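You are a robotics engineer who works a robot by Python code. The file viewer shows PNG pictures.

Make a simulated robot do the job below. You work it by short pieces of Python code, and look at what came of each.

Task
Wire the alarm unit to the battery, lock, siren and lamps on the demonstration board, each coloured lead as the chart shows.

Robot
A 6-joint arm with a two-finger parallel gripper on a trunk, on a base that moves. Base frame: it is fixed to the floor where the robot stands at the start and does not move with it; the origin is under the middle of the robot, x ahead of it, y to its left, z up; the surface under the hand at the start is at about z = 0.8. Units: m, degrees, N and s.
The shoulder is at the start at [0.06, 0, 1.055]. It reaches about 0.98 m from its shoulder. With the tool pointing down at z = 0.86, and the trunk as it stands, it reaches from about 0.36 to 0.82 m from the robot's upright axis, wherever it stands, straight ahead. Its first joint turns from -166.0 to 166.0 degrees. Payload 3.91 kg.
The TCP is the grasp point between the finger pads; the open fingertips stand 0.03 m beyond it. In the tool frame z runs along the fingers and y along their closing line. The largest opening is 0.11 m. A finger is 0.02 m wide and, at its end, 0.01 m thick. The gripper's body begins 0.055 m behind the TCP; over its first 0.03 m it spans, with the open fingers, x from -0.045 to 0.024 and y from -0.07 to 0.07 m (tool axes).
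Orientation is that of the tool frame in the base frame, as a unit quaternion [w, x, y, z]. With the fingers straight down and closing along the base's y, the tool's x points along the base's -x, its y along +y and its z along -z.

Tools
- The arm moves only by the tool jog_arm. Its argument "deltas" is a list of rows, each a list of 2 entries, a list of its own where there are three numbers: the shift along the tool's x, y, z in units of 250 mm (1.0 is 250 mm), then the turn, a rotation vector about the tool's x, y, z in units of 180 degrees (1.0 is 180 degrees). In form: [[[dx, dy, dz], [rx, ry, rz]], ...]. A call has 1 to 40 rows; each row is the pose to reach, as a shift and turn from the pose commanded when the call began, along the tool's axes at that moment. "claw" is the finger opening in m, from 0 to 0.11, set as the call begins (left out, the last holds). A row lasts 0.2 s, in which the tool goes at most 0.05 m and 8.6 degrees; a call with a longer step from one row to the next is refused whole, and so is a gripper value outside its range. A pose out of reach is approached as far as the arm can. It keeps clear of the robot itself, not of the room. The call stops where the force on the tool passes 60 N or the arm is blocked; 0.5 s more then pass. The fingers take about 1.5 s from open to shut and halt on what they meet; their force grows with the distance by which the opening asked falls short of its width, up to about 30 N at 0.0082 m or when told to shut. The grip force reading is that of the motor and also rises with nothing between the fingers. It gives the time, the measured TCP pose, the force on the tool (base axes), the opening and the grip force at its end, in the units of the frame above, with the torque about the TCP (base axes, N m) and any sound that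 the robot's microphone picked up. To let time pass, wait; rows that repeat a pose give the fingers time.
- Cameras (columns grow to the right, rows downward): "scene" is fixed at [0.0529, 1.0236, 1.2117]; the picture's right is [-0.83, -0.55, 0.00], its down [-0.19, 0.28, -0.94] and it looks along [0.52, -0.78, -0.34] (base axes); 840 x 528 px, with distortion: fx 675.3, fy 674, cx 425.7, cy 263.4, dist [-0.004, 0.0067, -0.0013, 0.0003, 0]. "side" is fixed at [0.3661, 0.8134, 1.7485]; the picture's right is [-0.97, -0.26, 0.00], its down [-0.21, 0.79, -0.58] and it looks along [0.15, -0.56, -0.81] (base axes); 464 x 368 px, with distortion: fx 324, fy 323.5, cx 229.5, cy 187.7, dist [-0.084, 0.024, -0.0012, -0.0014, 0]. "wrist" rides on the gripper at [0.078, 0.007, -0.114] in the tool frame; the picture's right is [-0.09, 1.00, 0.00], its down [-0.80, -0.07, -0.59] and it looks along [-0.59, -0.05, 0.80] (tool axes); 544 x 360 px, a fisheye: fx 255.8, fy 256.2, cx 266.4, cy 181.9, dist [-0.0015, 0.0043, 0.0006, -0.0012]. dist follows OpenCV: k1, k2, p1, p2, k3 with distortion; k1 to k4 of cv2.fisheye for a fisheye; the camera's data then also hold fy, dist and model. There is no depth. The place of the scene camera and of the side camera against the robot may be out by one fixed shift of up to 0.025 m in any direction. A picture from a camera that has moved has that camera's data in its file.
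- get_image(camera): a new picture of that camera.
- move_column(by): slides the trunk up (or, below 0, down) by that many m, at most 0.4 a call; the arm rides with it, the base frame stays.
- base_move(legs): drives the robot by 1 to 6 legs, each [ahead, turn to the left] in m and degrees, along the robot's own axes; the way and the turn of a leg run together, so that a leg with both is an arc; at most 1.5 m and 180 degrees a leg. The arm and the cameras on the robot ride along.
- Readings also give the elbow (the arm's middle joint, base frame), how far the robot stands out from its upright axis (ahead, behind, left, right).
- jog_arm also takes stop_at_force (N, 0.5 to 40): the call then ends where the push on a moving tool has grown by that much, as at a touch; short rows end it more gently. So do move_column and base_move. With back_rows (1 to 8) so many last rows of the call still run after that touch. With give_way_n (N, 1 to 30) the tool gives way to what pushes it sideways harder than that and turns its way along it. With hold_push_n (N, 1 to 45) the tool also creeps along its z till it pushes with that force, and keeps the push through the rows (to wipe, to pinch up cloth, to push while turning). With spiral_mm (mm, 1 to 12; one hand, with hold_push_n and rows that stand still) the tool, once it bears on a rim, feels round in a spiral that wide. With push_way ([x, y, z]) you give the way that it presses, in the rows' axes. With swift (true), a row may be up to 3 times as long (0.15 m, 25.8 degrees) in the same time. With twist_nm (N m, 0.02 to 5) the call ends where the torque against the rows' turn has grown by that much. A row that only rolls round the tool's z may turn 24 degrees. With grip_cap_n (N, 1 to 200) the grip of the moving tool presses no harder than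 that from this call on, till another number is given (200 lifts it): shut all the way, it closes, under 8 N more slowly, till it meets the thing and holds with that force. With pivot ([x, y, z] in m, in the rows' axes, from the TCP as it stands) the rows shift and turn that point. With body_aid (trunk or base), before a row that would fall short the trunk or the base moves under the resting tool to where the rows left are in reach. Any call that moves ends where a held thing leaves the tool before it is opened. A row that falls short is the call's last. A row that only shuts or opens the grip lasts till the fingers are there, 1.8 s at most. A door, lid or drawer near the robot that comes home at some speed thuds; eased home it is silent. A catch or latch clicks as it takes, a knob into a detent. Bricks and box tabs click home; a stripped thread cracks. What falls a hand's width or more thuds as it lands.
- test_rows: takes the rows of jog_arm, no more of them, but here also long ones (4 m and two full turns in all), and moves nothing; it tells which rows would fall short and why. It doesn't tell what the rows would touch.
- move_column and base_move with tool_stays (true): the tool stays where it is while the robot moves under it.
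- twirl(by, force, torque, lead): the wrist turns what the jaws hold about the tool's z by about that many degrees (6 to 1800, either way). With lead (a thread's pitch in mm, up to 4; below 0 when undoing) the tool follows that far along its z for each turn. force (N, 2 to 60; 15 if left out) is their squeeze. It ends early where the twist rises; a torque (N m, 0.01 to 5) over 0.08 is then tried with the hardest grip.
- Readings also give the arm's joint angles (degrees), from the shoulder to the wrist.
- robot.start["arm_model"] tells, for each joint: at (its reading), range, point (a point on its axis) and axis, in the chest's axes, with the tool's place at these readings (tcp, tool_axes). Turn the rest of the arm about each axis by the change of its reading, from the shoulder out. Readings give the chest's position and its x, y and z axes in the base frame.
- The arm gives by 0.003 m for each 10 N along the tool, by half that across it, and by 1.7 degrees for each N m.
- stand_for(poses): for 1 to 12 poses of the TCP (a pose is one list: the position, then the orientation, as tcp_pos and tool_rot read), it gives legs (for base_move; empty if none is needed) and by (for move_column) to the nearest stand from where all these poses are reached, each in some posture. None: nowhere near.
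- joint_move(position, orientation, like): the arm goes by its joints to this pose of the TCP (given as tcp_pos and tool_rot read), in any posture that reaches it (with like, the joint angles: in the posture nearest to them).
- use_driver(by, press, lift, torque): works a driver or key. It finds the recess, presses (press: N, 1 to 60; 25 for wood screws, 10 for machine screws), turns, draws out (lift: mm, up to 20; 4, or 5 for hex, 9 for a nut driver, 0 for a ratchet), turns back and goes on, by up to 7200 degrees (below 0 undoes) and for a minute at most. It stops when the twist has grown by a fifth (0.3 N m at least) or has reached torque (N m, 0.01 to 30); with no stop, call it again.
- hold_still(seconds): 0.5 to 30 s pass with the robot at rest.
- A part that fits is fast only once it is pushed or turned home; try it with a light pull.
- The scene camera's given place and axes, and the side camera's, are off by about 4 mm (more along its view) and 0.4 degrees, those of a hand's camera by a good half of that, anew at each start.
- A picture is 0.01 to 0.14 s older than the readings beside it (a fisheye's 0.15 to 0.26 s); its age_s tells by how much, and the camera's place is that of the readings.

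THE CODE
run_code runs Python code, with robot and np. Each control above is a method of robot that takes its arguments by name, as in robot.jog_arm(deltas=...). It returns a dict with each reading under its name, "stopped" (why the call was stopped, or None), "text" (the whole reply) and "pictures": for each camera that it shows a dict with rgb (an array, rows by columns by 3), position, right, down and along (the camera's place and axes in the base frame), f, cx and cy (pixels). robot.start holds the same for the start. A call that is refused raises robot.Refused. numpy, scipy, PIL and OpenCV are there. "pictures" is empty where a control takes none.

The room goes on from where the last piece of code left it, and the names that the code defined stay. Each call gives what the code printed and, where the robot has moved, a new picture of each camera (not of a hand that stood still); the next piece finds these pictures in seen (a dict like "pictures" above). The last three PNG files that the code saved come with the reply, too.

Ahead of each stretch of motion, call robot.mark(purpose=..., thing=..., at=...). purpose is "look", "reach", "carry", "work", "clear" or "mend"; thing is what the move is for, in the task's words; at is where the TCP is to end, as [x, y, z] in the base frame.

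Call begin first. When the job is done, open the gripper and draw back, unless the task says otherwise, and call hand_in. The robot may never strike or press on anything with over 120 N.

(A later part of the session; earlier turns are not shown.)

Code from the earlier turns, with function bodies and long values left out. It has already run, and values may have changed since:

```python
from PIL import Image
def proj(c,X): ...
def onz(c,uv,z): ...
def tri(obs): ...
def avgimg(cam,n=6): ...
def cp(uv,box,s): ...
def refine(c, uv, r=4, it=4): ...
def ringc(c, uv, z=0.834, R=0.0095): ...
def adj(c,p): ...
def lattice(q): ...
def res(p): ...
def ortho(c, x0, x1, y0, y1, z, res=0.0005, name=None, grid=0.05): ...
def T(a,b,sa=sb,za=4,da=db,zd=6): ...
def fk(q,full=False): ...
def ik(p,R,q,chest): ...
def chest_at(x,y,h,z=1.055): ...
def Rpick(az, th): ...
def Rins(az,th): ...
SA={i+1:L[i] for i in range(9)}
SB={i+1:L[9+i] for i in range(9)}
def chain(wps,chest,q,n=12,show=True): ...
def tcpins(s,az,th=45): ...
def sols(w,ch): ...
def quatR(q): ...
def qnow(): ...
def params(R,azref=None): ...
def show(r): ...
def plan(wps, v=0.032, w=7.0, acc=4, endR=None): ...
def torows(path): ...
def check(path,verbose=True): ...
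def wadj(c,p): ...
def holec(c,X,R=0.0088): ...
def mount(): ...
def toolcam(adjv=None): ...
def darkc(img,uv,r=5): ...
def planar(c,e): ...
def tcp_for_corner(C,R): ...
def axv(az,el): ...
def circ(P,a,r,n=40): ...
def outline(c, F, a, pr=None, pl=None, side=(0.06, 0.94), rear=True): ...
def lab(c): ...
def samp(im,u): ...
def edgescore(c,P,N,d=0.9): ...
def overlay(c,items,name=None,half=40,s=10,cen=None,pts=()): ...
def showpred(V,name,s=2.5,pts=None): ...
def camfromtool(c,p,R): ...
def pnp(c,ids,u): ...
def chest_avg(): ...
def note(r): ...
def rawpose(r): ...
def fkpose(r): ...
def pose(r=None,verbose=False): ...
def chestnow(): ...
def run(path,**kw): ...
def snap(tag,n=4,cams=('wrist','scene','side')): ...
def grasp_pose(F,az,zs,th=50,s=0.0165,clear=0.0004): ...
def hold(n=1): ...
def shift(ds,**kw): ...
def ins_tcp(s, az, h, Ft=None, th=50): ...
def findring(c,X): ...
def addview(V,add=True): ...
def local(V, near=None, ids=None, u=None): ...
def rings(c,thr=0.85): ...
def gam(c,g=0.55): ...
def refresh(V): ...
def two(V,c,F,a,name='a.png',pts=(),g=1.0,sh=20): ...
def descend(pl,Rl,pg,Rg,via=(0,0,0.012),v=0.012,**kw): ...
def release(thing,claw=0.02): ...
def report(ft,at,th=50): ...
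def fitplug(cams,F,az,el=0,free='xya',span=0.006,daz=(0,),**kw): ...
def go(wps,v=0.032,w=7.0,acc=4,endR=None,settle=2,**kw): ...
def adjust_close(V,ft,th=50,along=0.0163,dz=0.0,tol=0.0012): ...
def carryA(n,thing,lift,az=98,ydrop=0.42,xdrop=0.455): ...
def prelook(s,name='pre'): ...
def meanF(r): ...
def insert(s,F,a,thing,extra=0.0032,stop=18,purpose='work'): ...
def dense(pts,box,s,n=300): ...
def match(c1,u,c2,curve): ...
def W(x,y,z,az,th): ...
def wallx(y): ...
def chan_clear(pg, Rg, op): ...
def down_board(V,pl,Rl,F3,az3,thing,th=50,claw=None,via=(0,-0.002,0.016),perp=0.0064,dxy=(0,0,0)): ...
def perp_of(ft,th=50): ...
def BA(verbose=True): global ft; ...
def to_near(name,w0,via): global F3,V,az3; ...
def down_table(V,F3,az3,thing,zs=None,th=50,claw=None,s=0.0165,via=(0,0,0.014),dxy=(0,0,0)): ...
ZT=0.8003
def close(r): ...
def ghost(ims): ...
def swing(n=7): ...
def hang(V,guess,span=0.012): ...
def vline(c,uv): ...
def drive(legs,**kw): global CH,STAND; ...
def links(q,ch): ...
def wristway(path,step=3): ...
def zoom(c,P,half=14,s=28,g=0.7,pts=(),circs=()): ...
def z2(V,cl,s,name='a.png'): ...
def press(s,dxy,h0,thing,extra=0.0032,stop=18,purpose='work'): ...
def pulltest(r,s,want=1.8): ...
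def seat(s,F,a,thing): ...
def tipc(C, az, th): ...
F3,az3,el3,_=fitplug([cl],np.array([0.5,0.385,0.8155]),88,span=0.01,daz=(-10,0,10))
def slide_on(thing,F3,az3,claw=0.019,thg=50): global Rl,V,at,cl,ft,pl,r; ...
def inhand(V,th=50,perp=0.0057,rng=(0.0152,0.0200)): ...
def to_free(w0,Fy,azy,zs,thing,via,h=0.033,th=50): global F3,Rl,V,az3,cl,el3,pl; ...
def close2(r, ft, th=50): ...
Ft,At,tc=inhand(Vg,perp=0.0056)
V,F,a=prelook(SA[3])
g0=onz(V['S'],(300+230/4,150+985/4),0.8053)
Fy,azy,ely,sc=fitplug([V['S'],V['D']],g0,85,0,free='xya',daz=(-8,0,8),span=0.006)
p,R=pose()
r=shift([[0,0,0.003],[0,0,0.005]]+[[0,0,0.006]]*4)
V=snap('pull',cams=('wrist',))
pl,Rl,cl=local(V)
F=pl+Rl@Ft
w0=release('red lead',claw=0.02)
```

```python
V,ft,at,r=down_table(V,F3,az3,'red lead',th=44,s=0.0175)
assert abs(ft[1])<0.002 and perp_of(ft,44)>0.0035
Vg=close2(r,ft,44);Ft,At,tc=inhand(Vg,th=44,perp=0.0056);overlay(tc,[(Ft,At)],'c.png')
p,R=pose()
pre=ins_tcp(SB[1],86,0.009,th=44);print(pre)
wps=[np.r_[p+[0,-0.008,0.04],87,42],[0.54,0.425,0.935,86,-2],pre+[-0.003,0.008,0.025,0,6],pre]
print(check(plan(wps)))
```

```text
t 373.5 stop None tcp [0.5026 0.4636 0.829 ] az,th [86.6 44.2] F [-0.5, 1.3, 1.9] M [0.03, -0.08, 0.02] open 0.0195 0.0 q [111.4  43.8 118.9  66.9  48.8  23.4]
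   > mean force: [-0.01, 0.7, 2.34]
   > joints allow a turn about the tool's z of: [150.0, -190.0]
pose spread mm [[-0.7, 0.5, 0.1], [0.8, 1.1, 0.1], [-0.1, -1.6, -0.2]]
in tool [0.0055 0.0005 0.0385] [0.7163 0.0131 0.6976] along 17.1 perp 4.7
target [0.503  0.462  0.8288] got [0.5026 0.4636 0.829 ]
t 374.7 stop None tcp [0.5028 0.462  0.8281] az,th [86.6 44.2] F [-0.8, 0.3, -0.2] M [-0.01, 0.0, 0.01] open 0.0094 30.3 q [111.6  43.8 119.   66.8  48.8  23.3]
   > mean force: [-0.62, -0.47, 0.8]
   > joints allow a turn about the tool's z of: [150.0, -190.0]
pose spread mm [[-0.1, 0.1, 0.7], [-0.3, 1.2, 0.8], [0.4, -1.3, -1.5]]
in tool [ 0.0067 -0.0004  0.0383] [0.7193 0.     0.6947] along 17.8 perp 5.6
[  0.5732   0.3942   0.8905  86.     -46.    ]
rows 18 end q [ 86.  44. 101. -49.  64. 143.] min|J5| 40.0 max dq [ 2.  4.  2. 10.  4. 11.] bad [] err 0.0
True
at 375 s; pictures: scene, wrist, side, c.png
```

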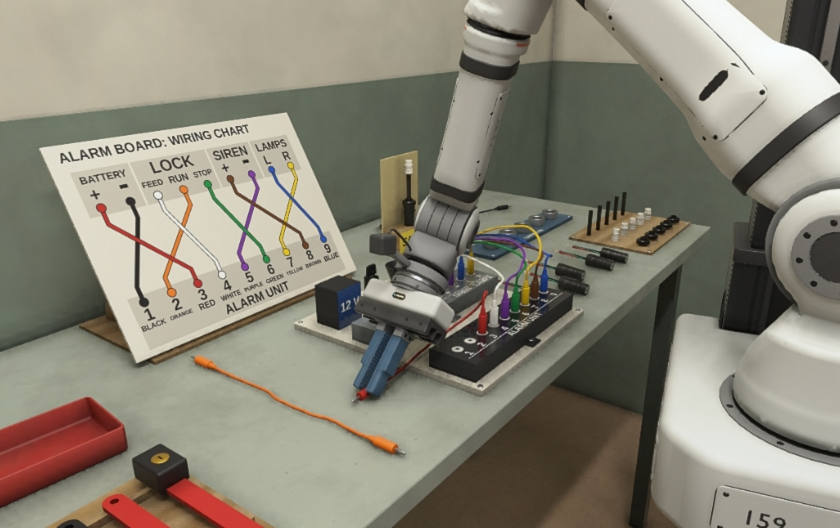

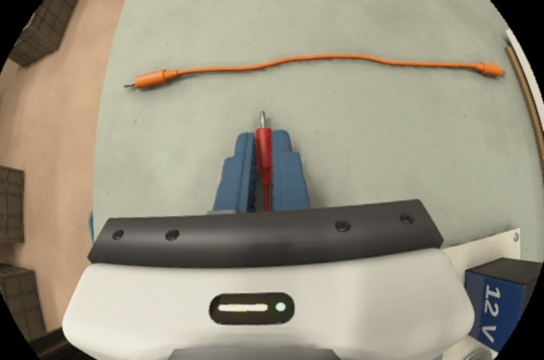

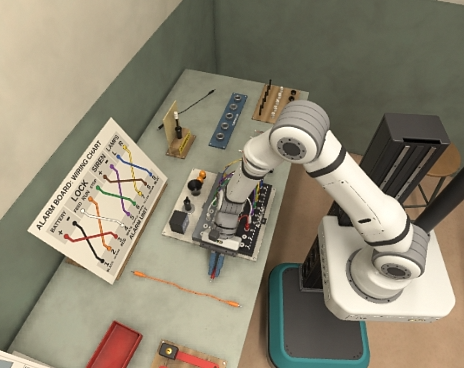

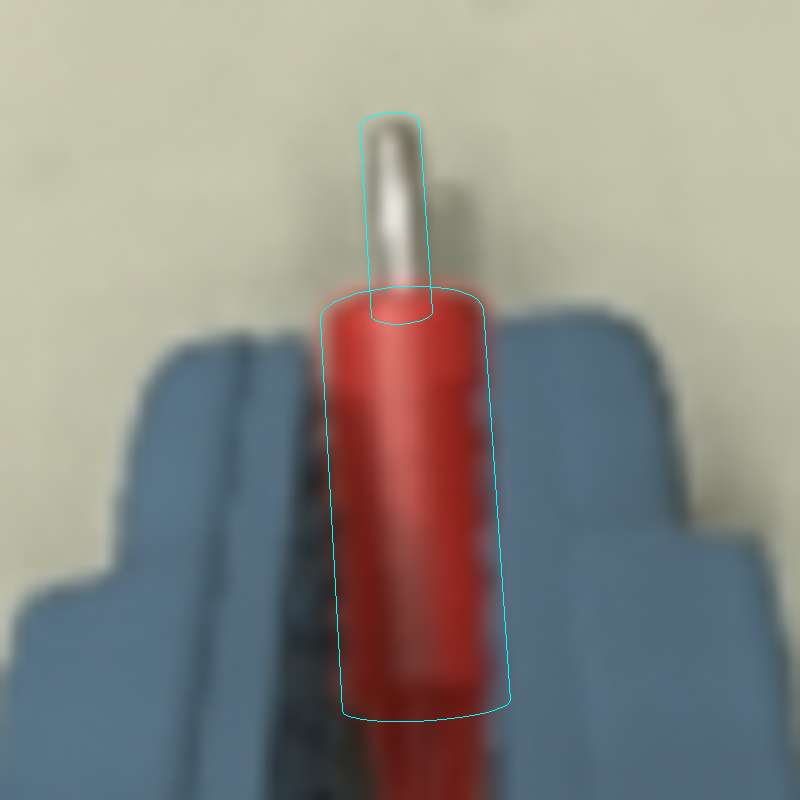

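```python
robot.mark(purpose='carry',thing='red lead',at=pre[:3].tolist())
r=go(wps)
V,F,a=prelook(SB[1])
z2(V,local(V)[2],SB[1]+[0,0,0.008],'c.png')
```

```text
rows 20 end q [ 86.  44. 101. -49.  64. 143.] min|J5| 40.0 max dq [ 2.  4.  2. 10.  4. 11.] bad [] err 0.0
t 378.8 stop None tcp [0.5716 0.3959 0.8937] az,th [ 86.  -46.3] F [0.3, 0.0, 0.4] M [0.02, 0.0, 0.02] open 0.0094 30.0 q [ 86.1  44.  101.  -49.3  64.4 143.5]
   > mean force: [0.49, -0.17, -0.43]
   > joints allow a turn about the tool's z of: [30.0, -310.0]
pose spread mm [[-0.5, 0.0, -0.8], [0.5, 0.8, 0.2], [0.0, -0.9, 0.7]]
local corr mm [0.46 0.21 0.26] deg [-0.    0.06  0.01] n 3 res 0.06
socket-tip mm [  1.   -1.7 -12.6] [ 0.0036 -0.0048 -1.    ]
local corr mm [0.46 0.21 0.26] deg [-0.    0.06  0.01] n 3 res 0.06
at 379 s; pictures: scene, wrist, side, a.png, b.png, c.png
```

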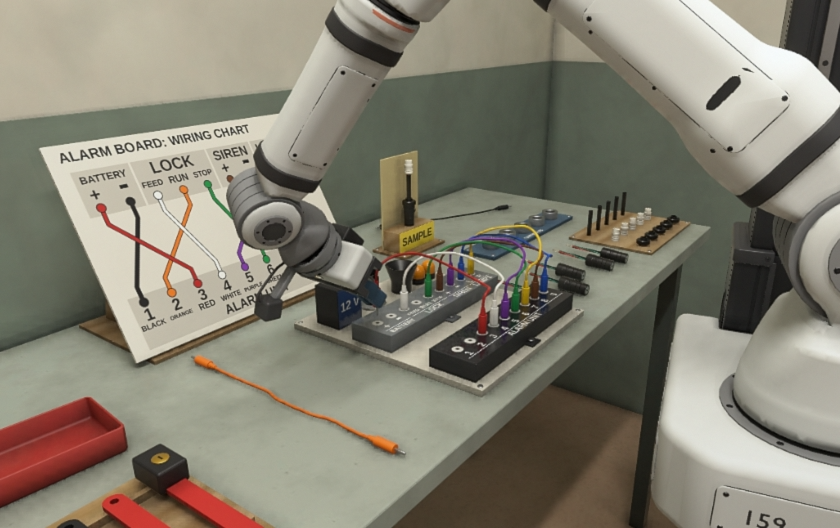

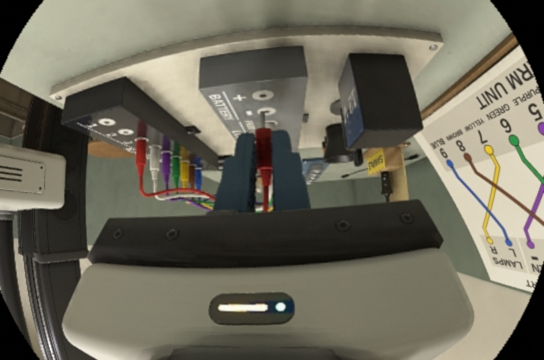

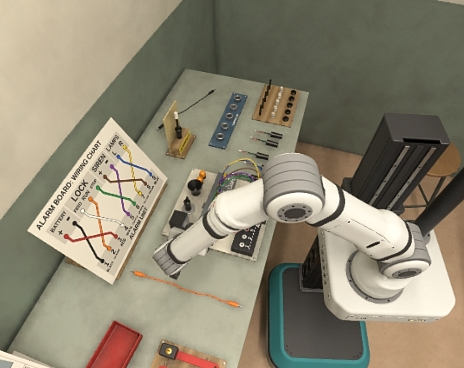

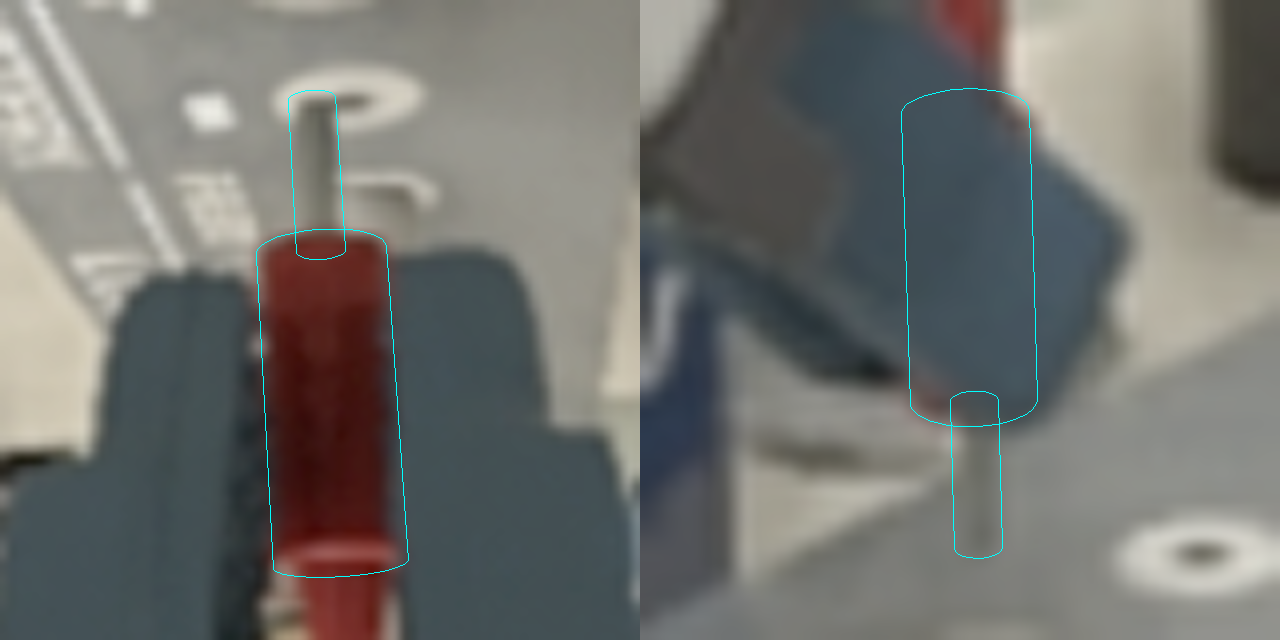

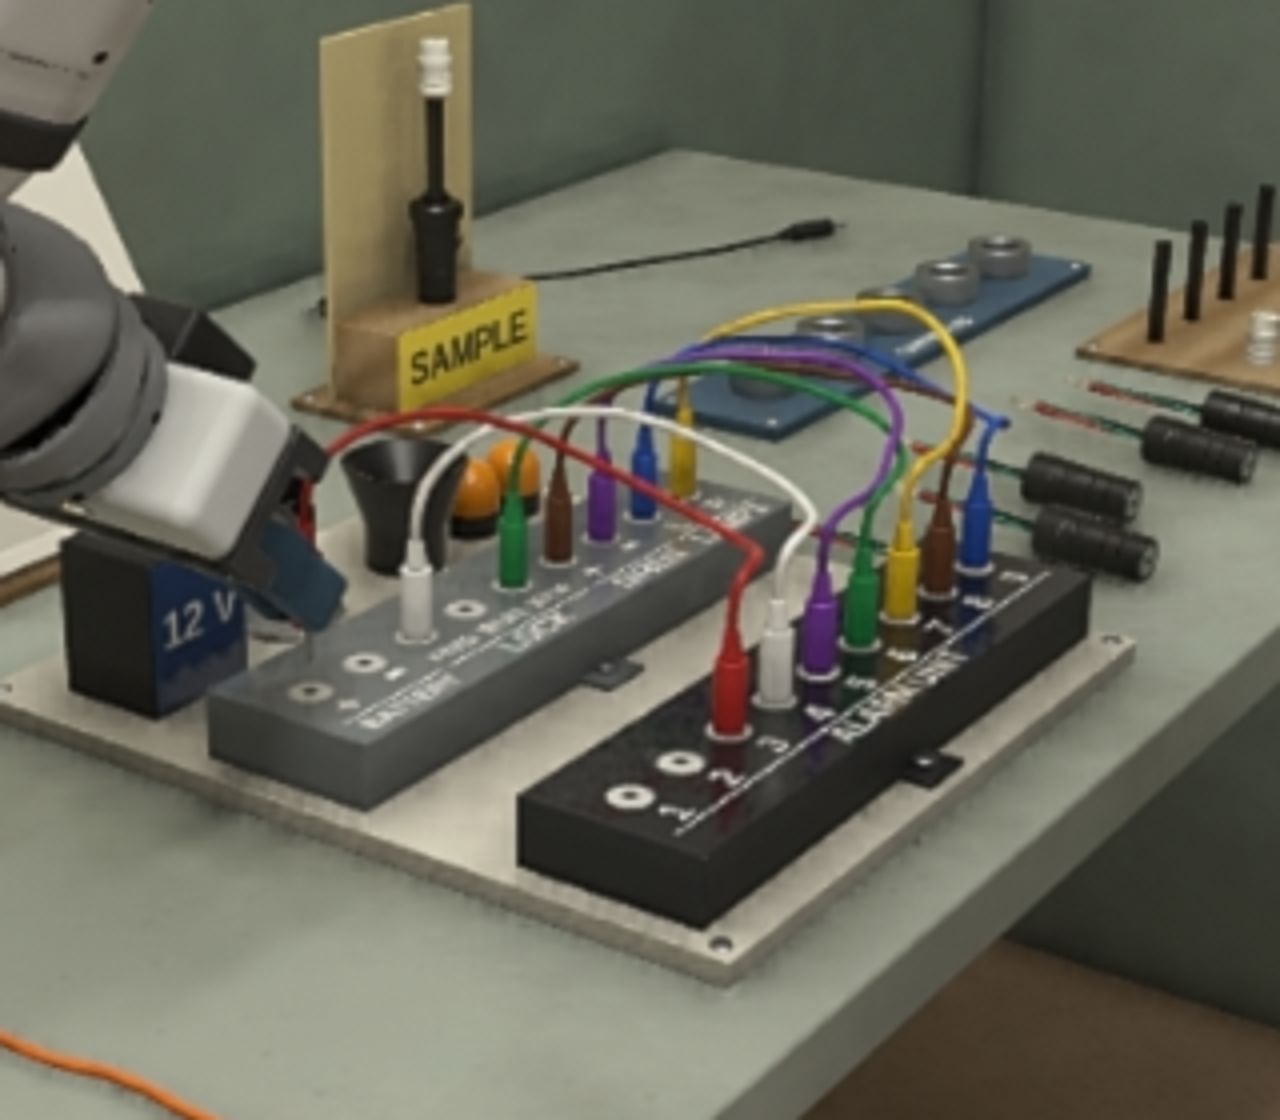

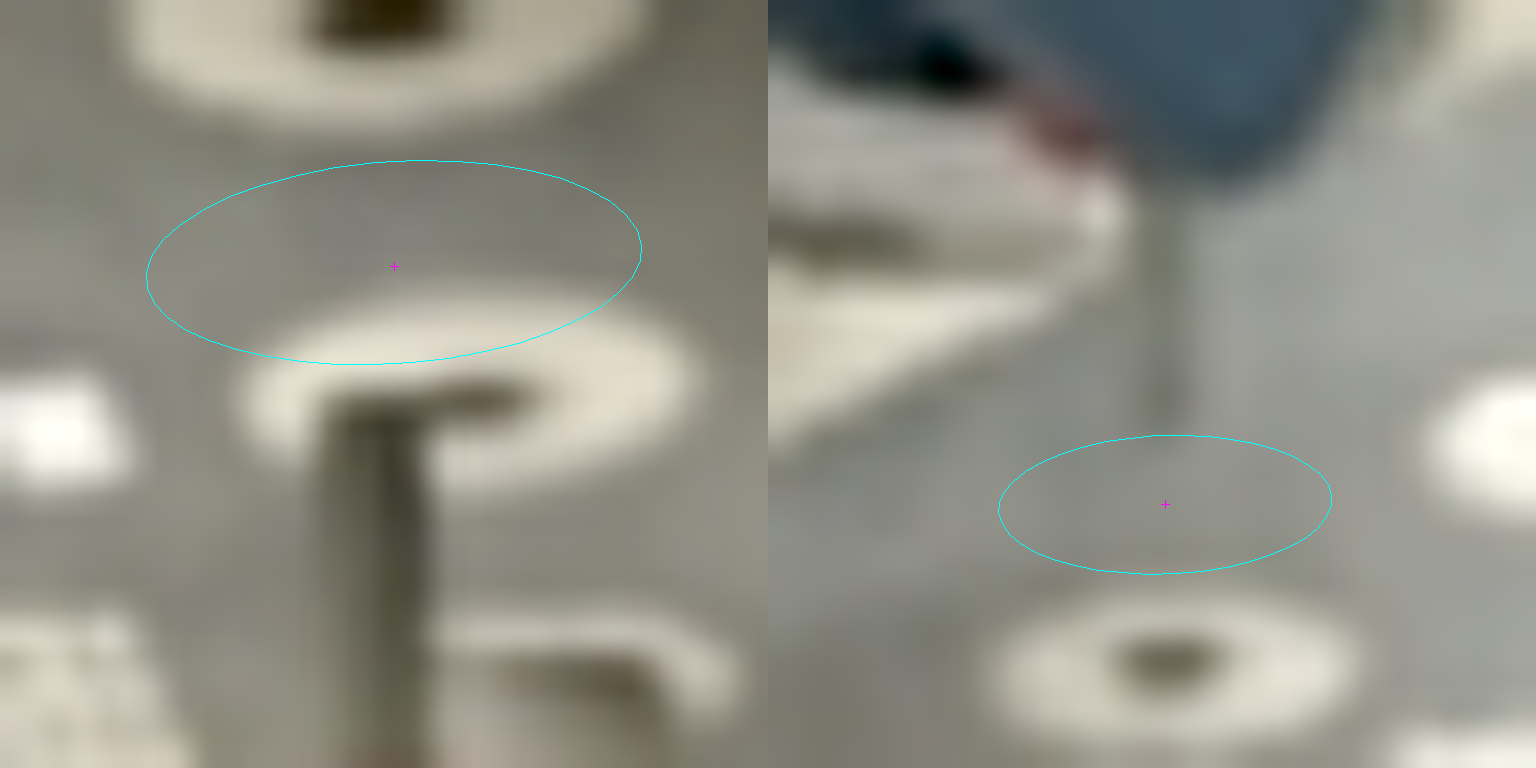

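```python
def seat(s,F,a,thing):
    r,V=insert(s,F,a,thing,extra=0.0046,stop=20)
    assert 'snap' in r['text']
    f=meanF(r)[2];up=(f+2.3)*0.00031+0.0005
    r=shift([[0,0,up*0.6]]+[[0,0,up]]*4)
    V=snap('pull',cams=('wrist',))
    try:
        pl,Rl,cl=local(V);print('face-socket mm',np.round((pl+Rl@Ft-s)*1000,1))
    except Exception as e: print('no rings')
    assert 'pop' not in r['text']
    return r
r=seat(SB[1],F+[0.0001,0.0001,0],a,'red lead')
```

```text
t 381.2 stop None tcp [0.5735 0.3946 0.8667] az,th [ 86.  -46.9] F [-1.2, -2.1, 15.8] M [-0.33, 0.05, -0.04] open 0.0094 30.4 q [ 86.1  47.4 100.2 -50.7  63.3 145.8]
   > mean force: [-0.5, -1.26, 15.51]
   > joints allow a turn about the tool's z of: [20.0, -310.0]
   > heard: snap
pose spread mm [[0.3, 0.1, 0.1], [0.2, 0.9, -0.3], [-0.4, -1.0, 0.2]]
local corr mm [-0.25  0.2   0.77] deg [-0.01  0.03  0.  ] n 2 res 0.1
face-socket mm [ 0.2  0.1 -0.2]
t 382.3 stop None tcp [0.5729 0.3947 0.8675] az,th [ 86.1 -46. ] F [2.4, 1.4, -2.7] M [0.11, -0.06, 0.04] open 0.0094 30.4 q [ 86.3  46.8 100.8 -50.4  62.4 145.4]
   > mean force: [1.73, 1.44, -2.28]
   > joints allow a turn about the tool's z of: [20.0, -310.0]
pose spread mm [[-0.1, 0.2, -0.1], [-0.4, 0.4, -0.1], [0.5, -0.6, 0.2]]
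local corr mm [ 0.19 -0.35  0.45] deg [-0.01  0.02  0.02] n 1 res 0.02
face-socket mm [ 0.   0.2 -0.1]
at 382 s; pictures: scene, wrist, side, a.png
```

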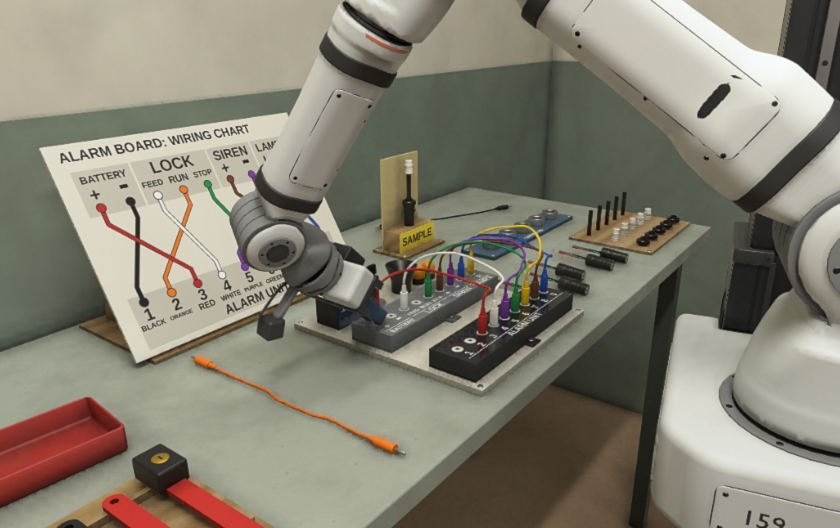

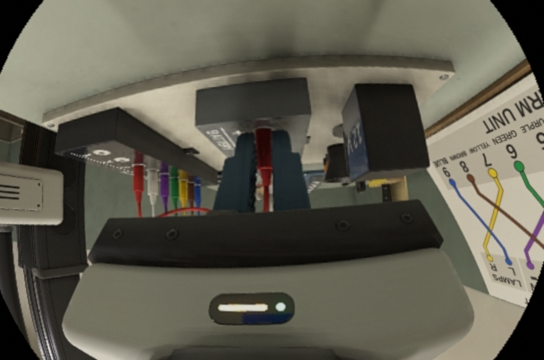

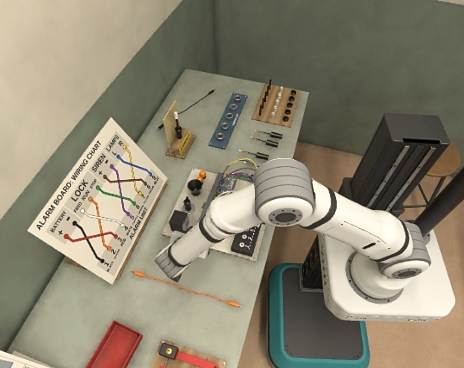

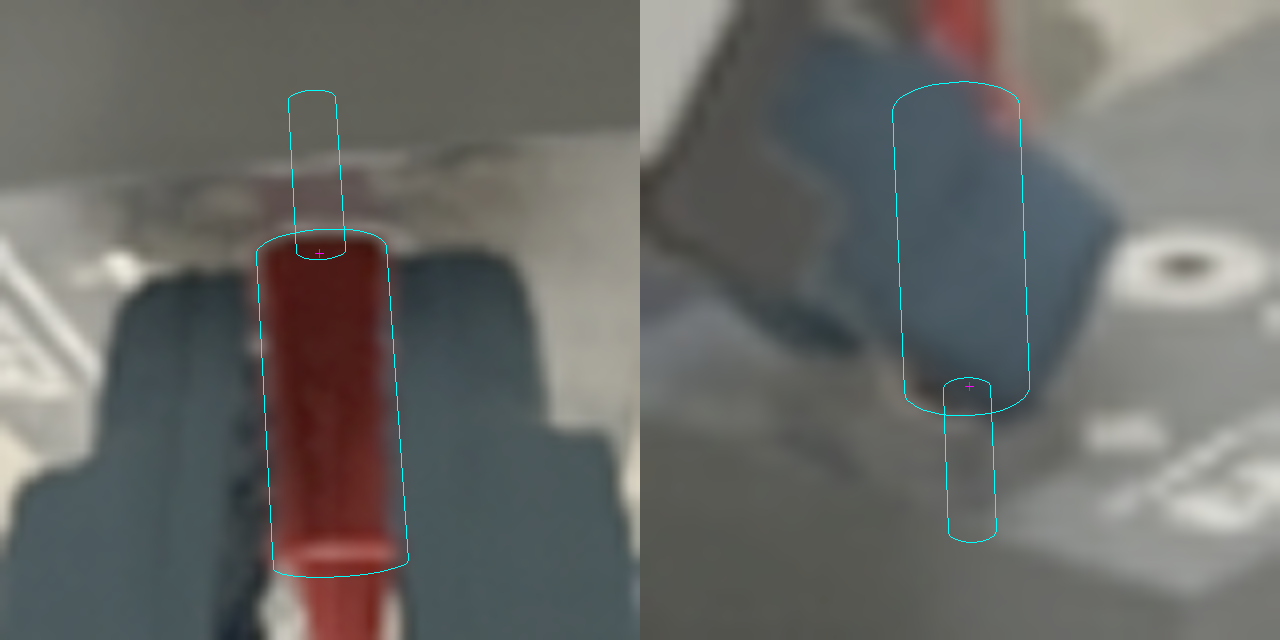

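```python
w0=release('red lead',claw=0.018)
to_near('orange',w0,[[0.548,0.485,0.94,120,0],[0.472,0.545,0.905,168,42]])
```

```text
t 383.1 stop None tcp [0.573  0.3942 0.8673] az,th [ 86.1 -46.3] F [0.3, 0.6, -0.2] M [-0.01, 0.01, -0.02] open 0.0181 0.0 q [ 86.3  47.  100.4 -50.2  62.9 145. ]
   > joints allow a turn about the tool's z of: [20.0, -310.0]
rows 27 end q [87. 51. 95. 13. 83. 10.] min|J5| 42.0 max dq [ 1.  3.  2.  7.  5. 11.] bad [] err 0.0
t 388.6 stop None tcp [0.4513 0.5525 0.8611] az,th [176.9  49.7] F [0.4, 0.4, 0.4] M [0.02, -0.01, -0.03] open 0.0181 0.0 q [86.9 50.8 95.  13.5 82.7  9.6]
   > mean force: [-0.31, 0.07, 0.16]
   > joints allow a turn about the tool's z of: [160.0, -180.0]
pose spread mm [[-1.0, 0.5, -0.9], [0.5, -0.2, 0.5], [0.5, -0.3, 0.4]]
[0.409  0.5537 0.8053] 177.42486146963586
at 389 s; pictures: scene, wrist, side, a.png, b.png
```

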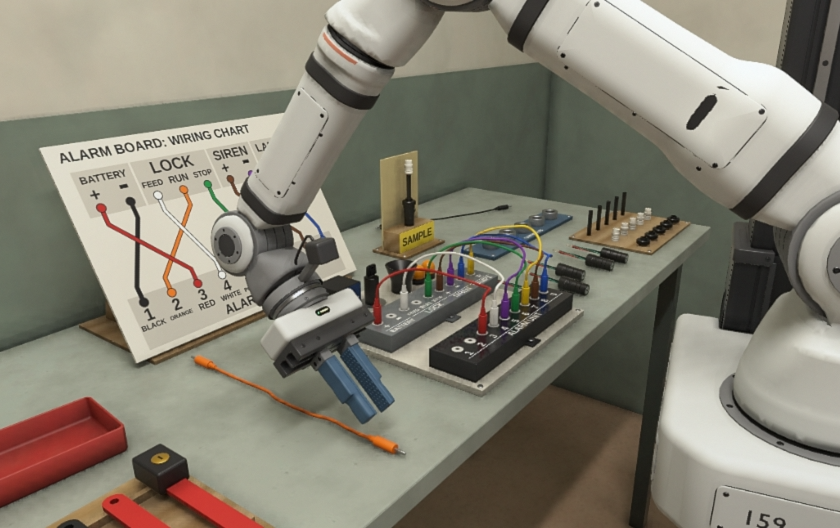

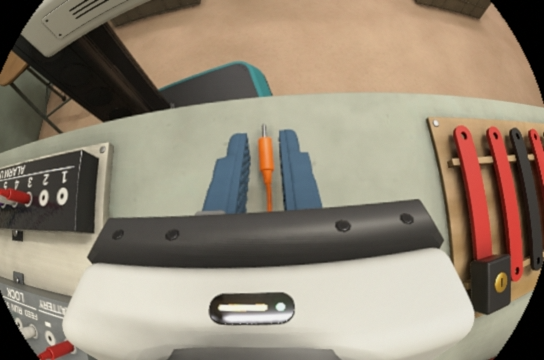

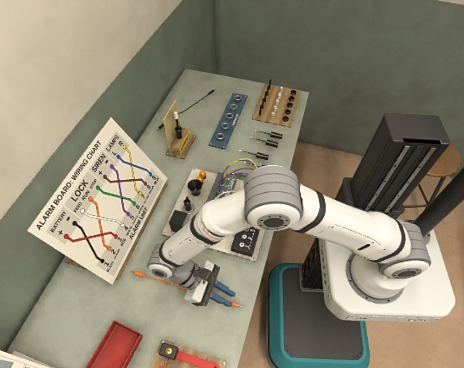

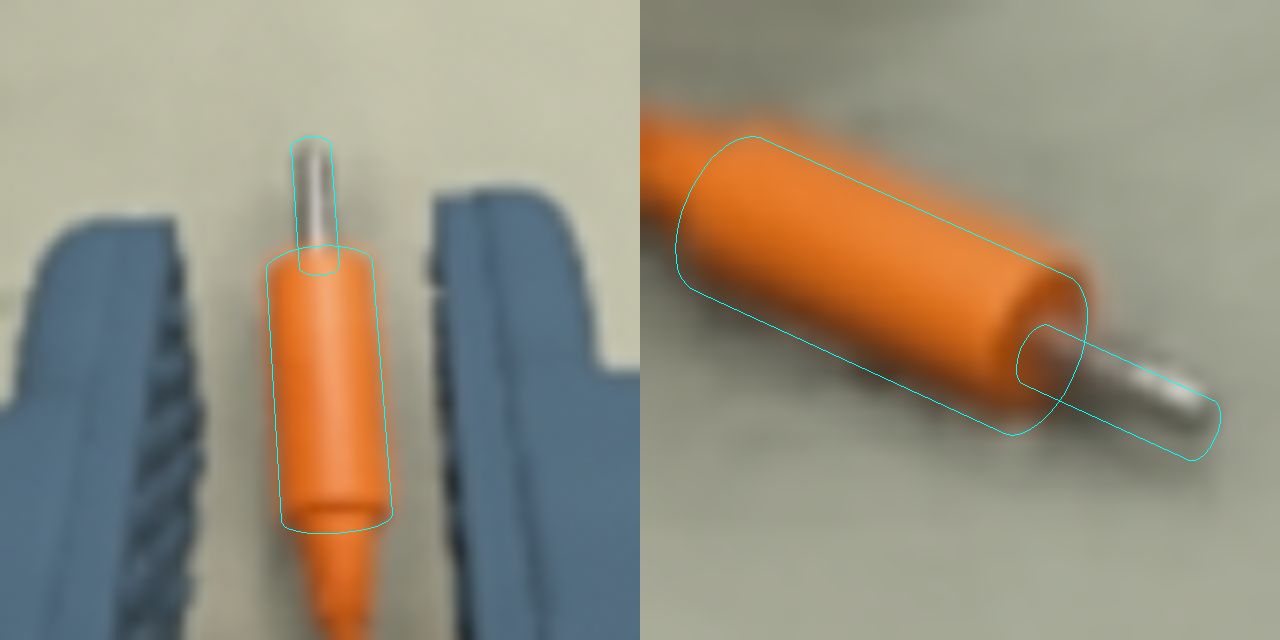

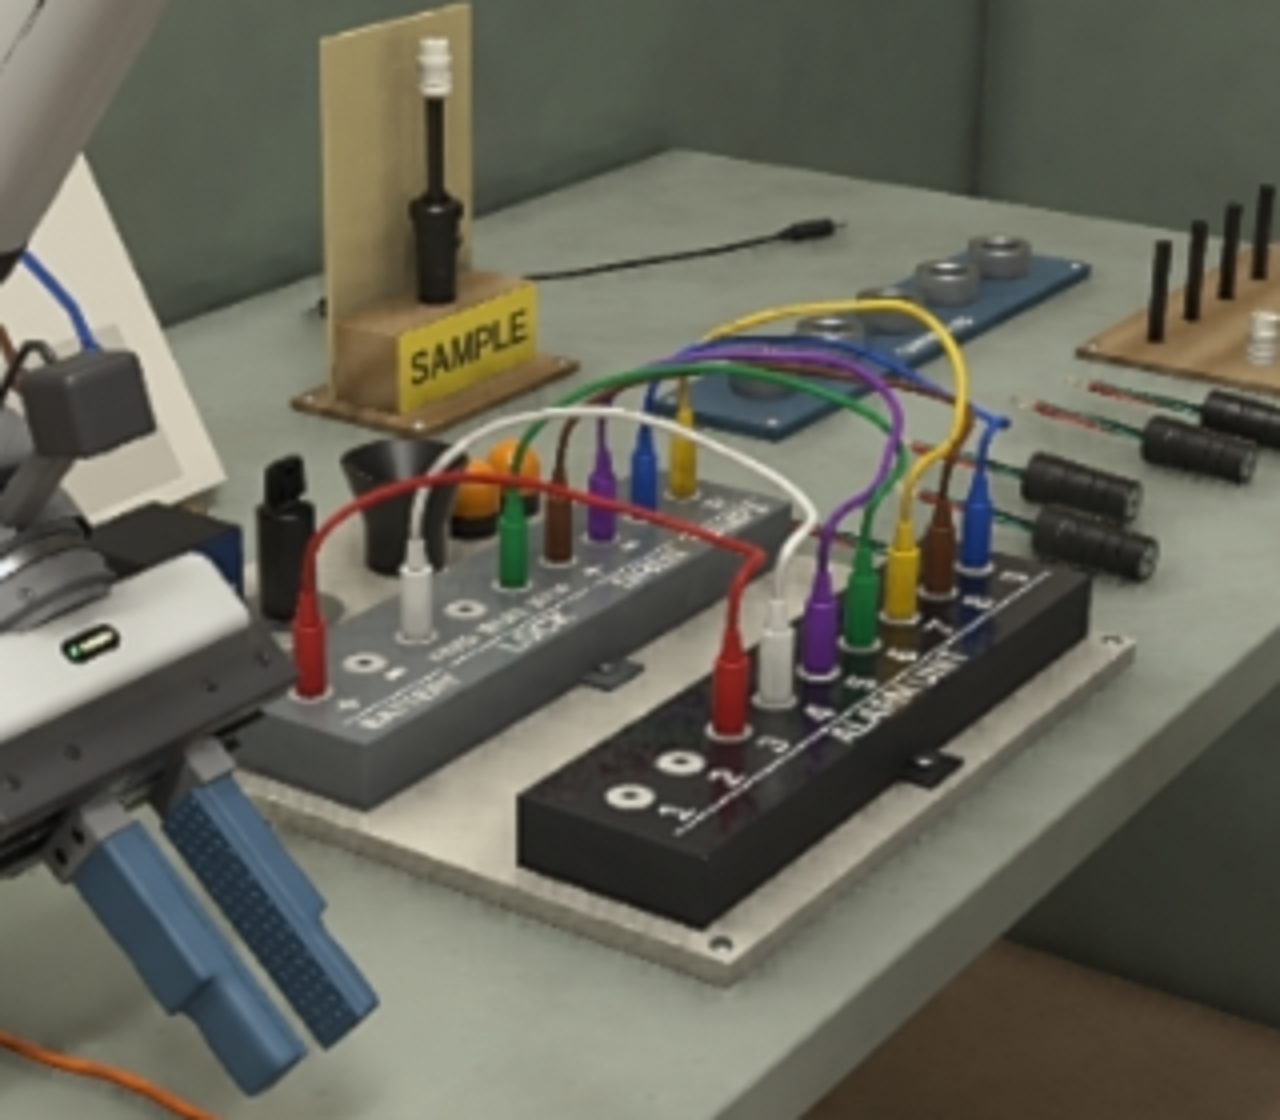

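```python
V,ft,at,r=down_table(V,F3,az3,'orange lead',th=50,dxy=(0.0005,0,0))
assert abs(ft[1])<0.002 and perp_of(ft)>0.0035
Vg=close2(r,ft);Ft,At,tc=inhand(Vg,perp=0.0056);overlay(tc,[(Ft,At)],'c.png')
assert 0.0155<(Ft-[-0.01,0,0.03])@At<0.0195
p,R=pose()
robot.mark(purpose='carry',thing='orange lead',at=ins_tcp(SA[2],98,0.009)[:3].tolist())
r=go([np.r_[p+[0.008,0.001,0.04],177,48],[0.575,0.562,1.01,162,26],[0.598,0.585,1.11,142,7],[0.53,0.605,1.125,122,-8],[0.478,0.61,1.10,112,-14]],v=0.026,acc=5)
r=robot.hold_still(seconds=1.0);note(r)
V=snap('orange hover')
```

```text
t 390.3 stop None tcp [0.4422 0.5513 0.8288] az,th [177.4  50.2] F [-0.5, -0.1, 0.9] M [-0.02, 0.02, 0.04] open 0.0181 0.0 q [86.5 54.  95.6 13.4 79.5  8.9]
   > mean force: [-0.48, -0.4, -0.53]
   > joints allow a turn about the tool's z of: [160.0, -180.0]
pose spread mm [[-0.1, 0.4, 0.2], [0.2, 0.9, -0.2], [-0.2, -1.3, 0.1]]
in tool [0.0036 0.0004 0.0411] [ 0.6402 -0.0032  0.7682] along 17.2 perp 3.3
target [0.4426 0.5523 0.8272] got [0.4422 0.5513 0.8288]
Traceback (most recent call last):
  File "code147", line 3, in <module>
    assert abs(ft[1])<0.002 and perp_of(ft)>0.0035
           ^^^^^^^^^^^^^^^^^^^^^^^^^^^^^^^^^^^^^^^
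AssertionError
at 390 s; pictures: scene, wrist, side, c.png
```

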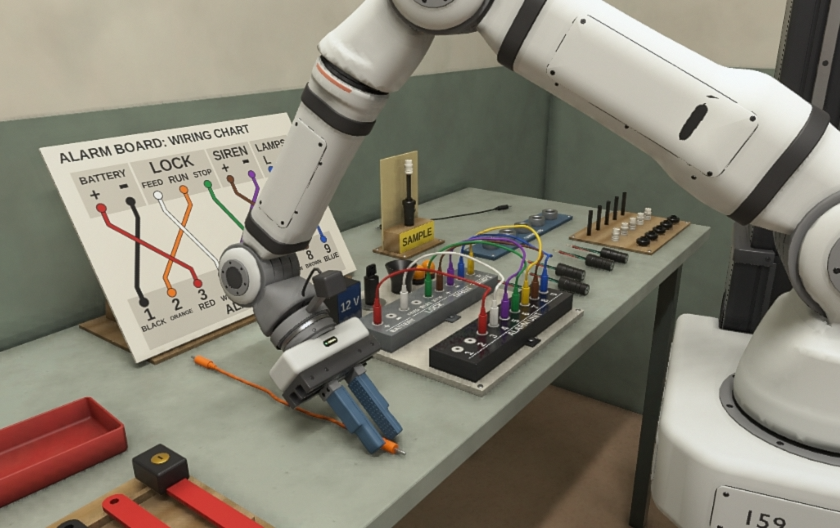

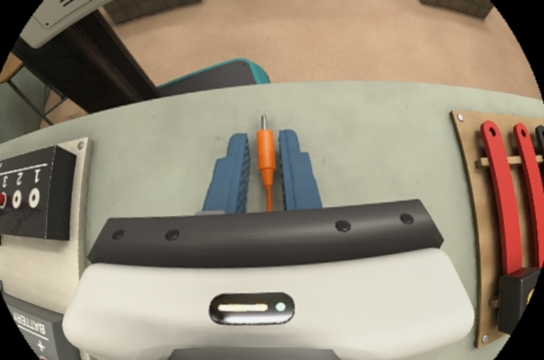

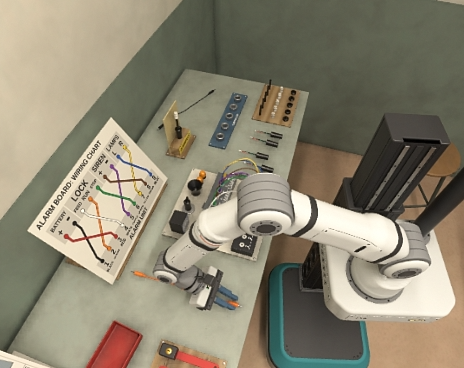

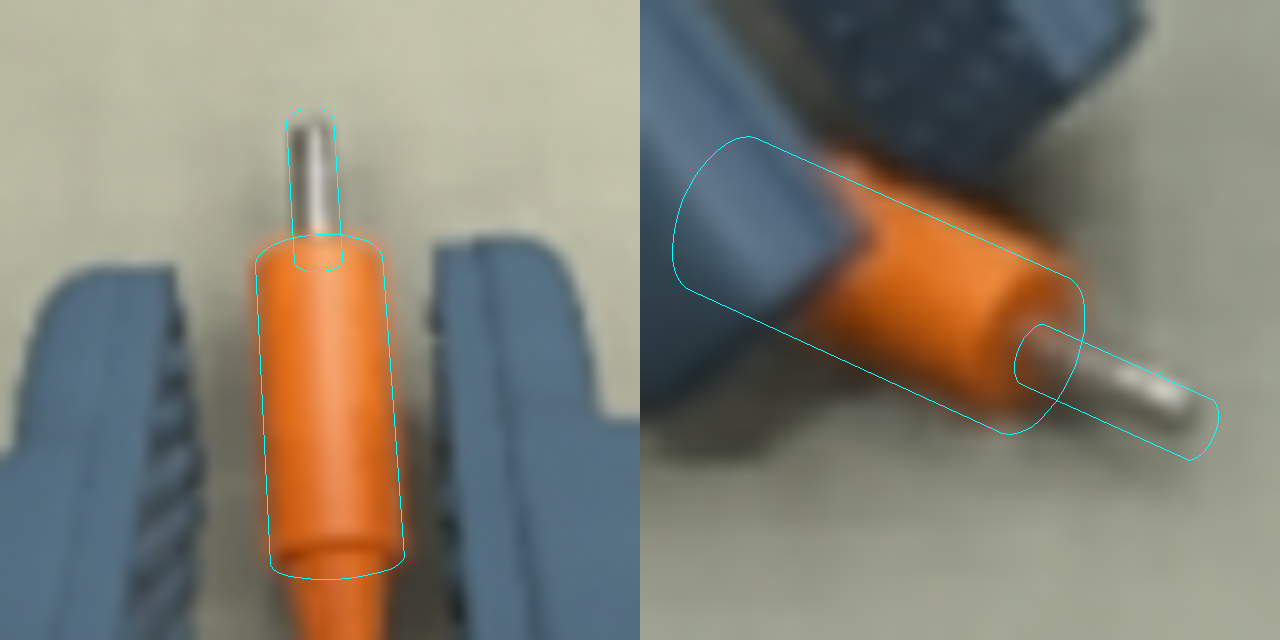

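```python
Vg=close2(r,ft);Ft,At,tc=inhand(Vg,perp=0.0056);overlay(tc,[(Ft,At)],'c.png')
p,R=pose();print(p)
assert 0.0155<(Ft-[-0.01,0,0.03])@At<0.0195 and p[2]<0.8282
robot.mark(purpose='carry',thing='orange lead',at=ins_tcp(SA[2],98,0.009)[:3].tolist())
r=go([np.r_[p+[0.008,0.001,0.04],177,48],[0.575,0.562,1.01,162,26],[0.598,0.585,1.11,142,7],[0.53,0.605,1.125,122,-8],[0.478,0.61,1.10,112,-14]],v=0.026,acc=5)
r=robot.hold_still(seconds=1.0);note(r)
V=snap('orange hover')
```

```text
t 391.0 stop None tcp [0.4427 0.5517 0.8268] az,th [177.4  50.2] F [-0.1, 0.1, 2.1] M [0.01, 0.02, 0.01] open 0.0097 29.8 q [86.5 54.2 95.5 13.4 79.5  8.8]
   > mean force: [-0.15, 0.17, 1.24]
   > joints allow a turn about the tool's z of: [160.0, -180.0]
pose spread mm [[0.2, 0.3, 0.2], [-0.4, 0.4, 0.5], [0.2, -0.6, -0.7]]
in tool [ 0.005  -0.0002  0.0391] [0.6428 0.     0.766 ] along 16.6 perp 5.6
[0.4427 0.5517 0.8268]
rows 27 end q [ 69.  14. 103. -15.  66. 107.] min|J5| 66.0 max dq [3. 3. 4. 4. 3. 9.] bad [] err 0.0
t 396.5 stop None tcp [0.4787 0.6098 1.0997] az,th [112.  -14.3] F [0.2, -0.4, 0.1] M [-0.02, 0.01, -0.02] open 0.0097 29.7 q [ 69.1  14.2 103.  -15.4  66.3 106.9]
   > mean force: [0.1, 0.05, -0.49]
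   > joints allow a turn about the tool's z of: [60.0, -280.0]
pose spread mm [[0.5, 0.9, -0.0], [-0.3, 0.2, -0.5], [-0.2, -1.0, 0.5]]
at 398 s; pictures: scene, wrist, side, c.png
```

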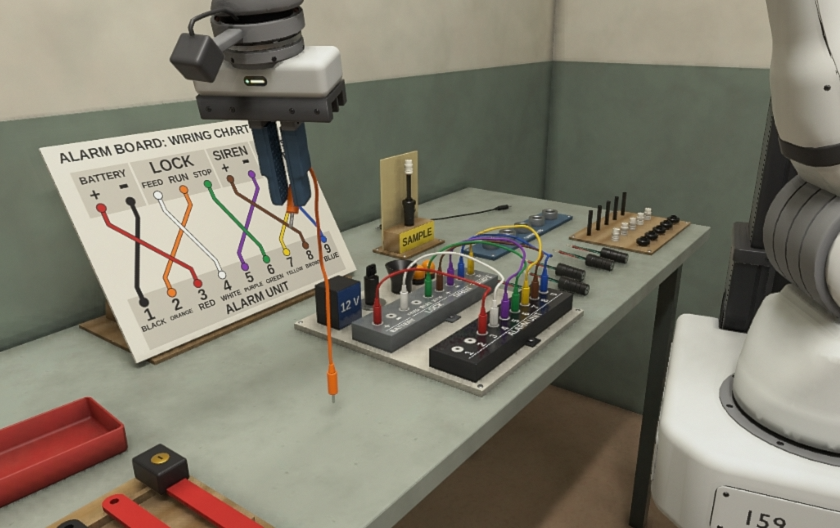

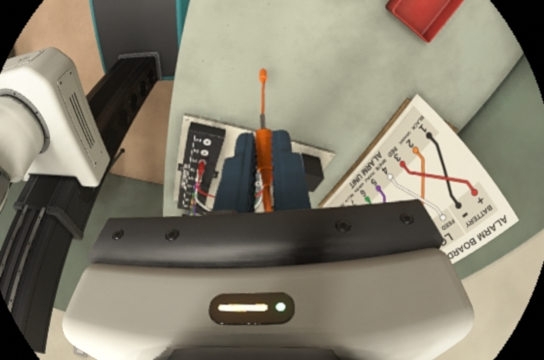

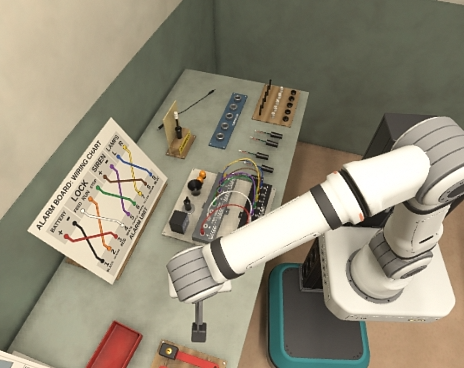

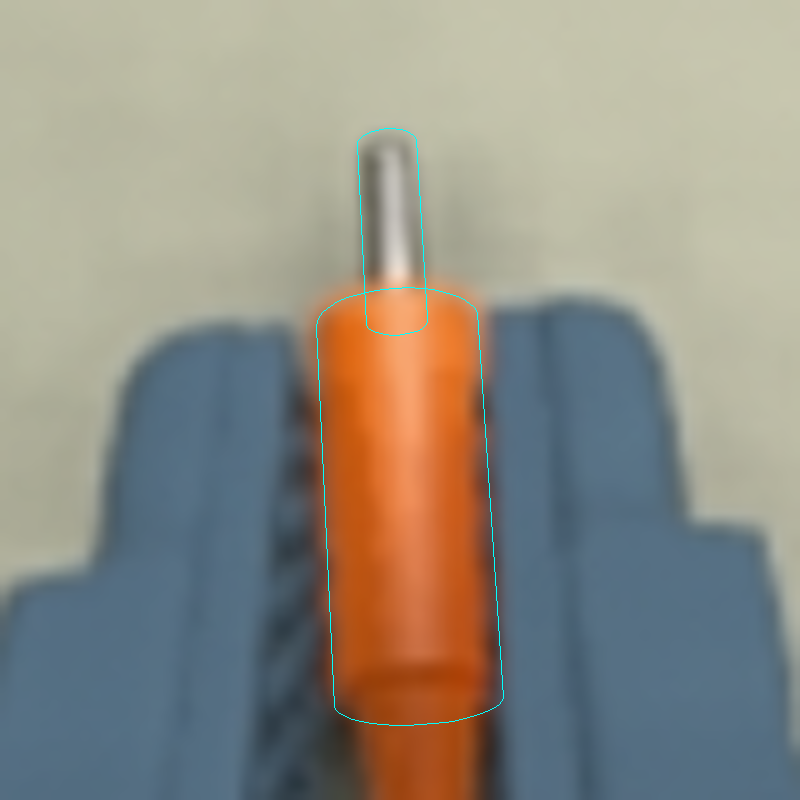

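```python
X,e=tri([(V['S'],(333.3,393)),(V['cw'],(263.3,70.5))]);print(X,e,X-V['pose'][0])
assert abs(X[0]-0.503)<0.015 and abs(X[1]-0.548)<0.015
pre=ins_tcp(SA[2],98,0.009);print(pre)
robot.mark(purpose='carry',thing='orange lead',at=pre[:3].tolist())
r=go([[0.478,0.609,1.074,112,-14],[0.474,0.562,1.02,108,-22],[0.465,0.473,0.968,104,-32],[0.464,0.396,0.92,100,-38],[0.451,0.371,0.899,98,-40],pre],v=0.024,acc=5)
V,F,a=prelook(SA[2])
z2(V,local(V)[2],SA[2]+[0,0,0.008],'c.png')
```

```text
[0.5006 0.543  0.8362] [array([-1. ,  0.4]), array([-0.6,  0.4])] [ 0.0218 -0.0668 -0.2633]
[  0.4375   0.3693   0.8922  98.     -40.    ]
rows 22 end q [ 86.  29. 133. -63.  46. 154.] min|J5| 46.0 max dq [2. 2. 2. 3. 2. 4.] bad [] err 0.0
t 402.0 stop None tcp [0.4373 0.3713 0.8916] az,th [ 98.1 -39.7] F [-1.1, -0.2, 0.2] M [0.0, -0.04, 0.03] open 0.0097 29.7 q [ 86.   28.8 132.6 -63.3  45.2 153.7]
   > mean force: [-0.33, 0.16, -0.09]
   > joints allow a turn about the tool's z of: [10.0, -320.0]
pose spread mm [[-0.5, 0.6, 0.2], [0.3, 0.2, -0.2], [0.1, -0.8, 0.1]]
local corr mm [ 0.   -0.87 -0.28] deg [-0.    0.03 -0.01] n 4 res 0.11
socket-tip mm [ 0.1 -1.5 -8. ] [ 0.0002  0.0057 -1.    ]
local corr mm [ 0.   -0.87 -0.28] deg [-0.    0.03 -0.01] n 4 res 0.11
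at 402 s; pictures: scene, wrist, side, a.png, b.png, c.png
```

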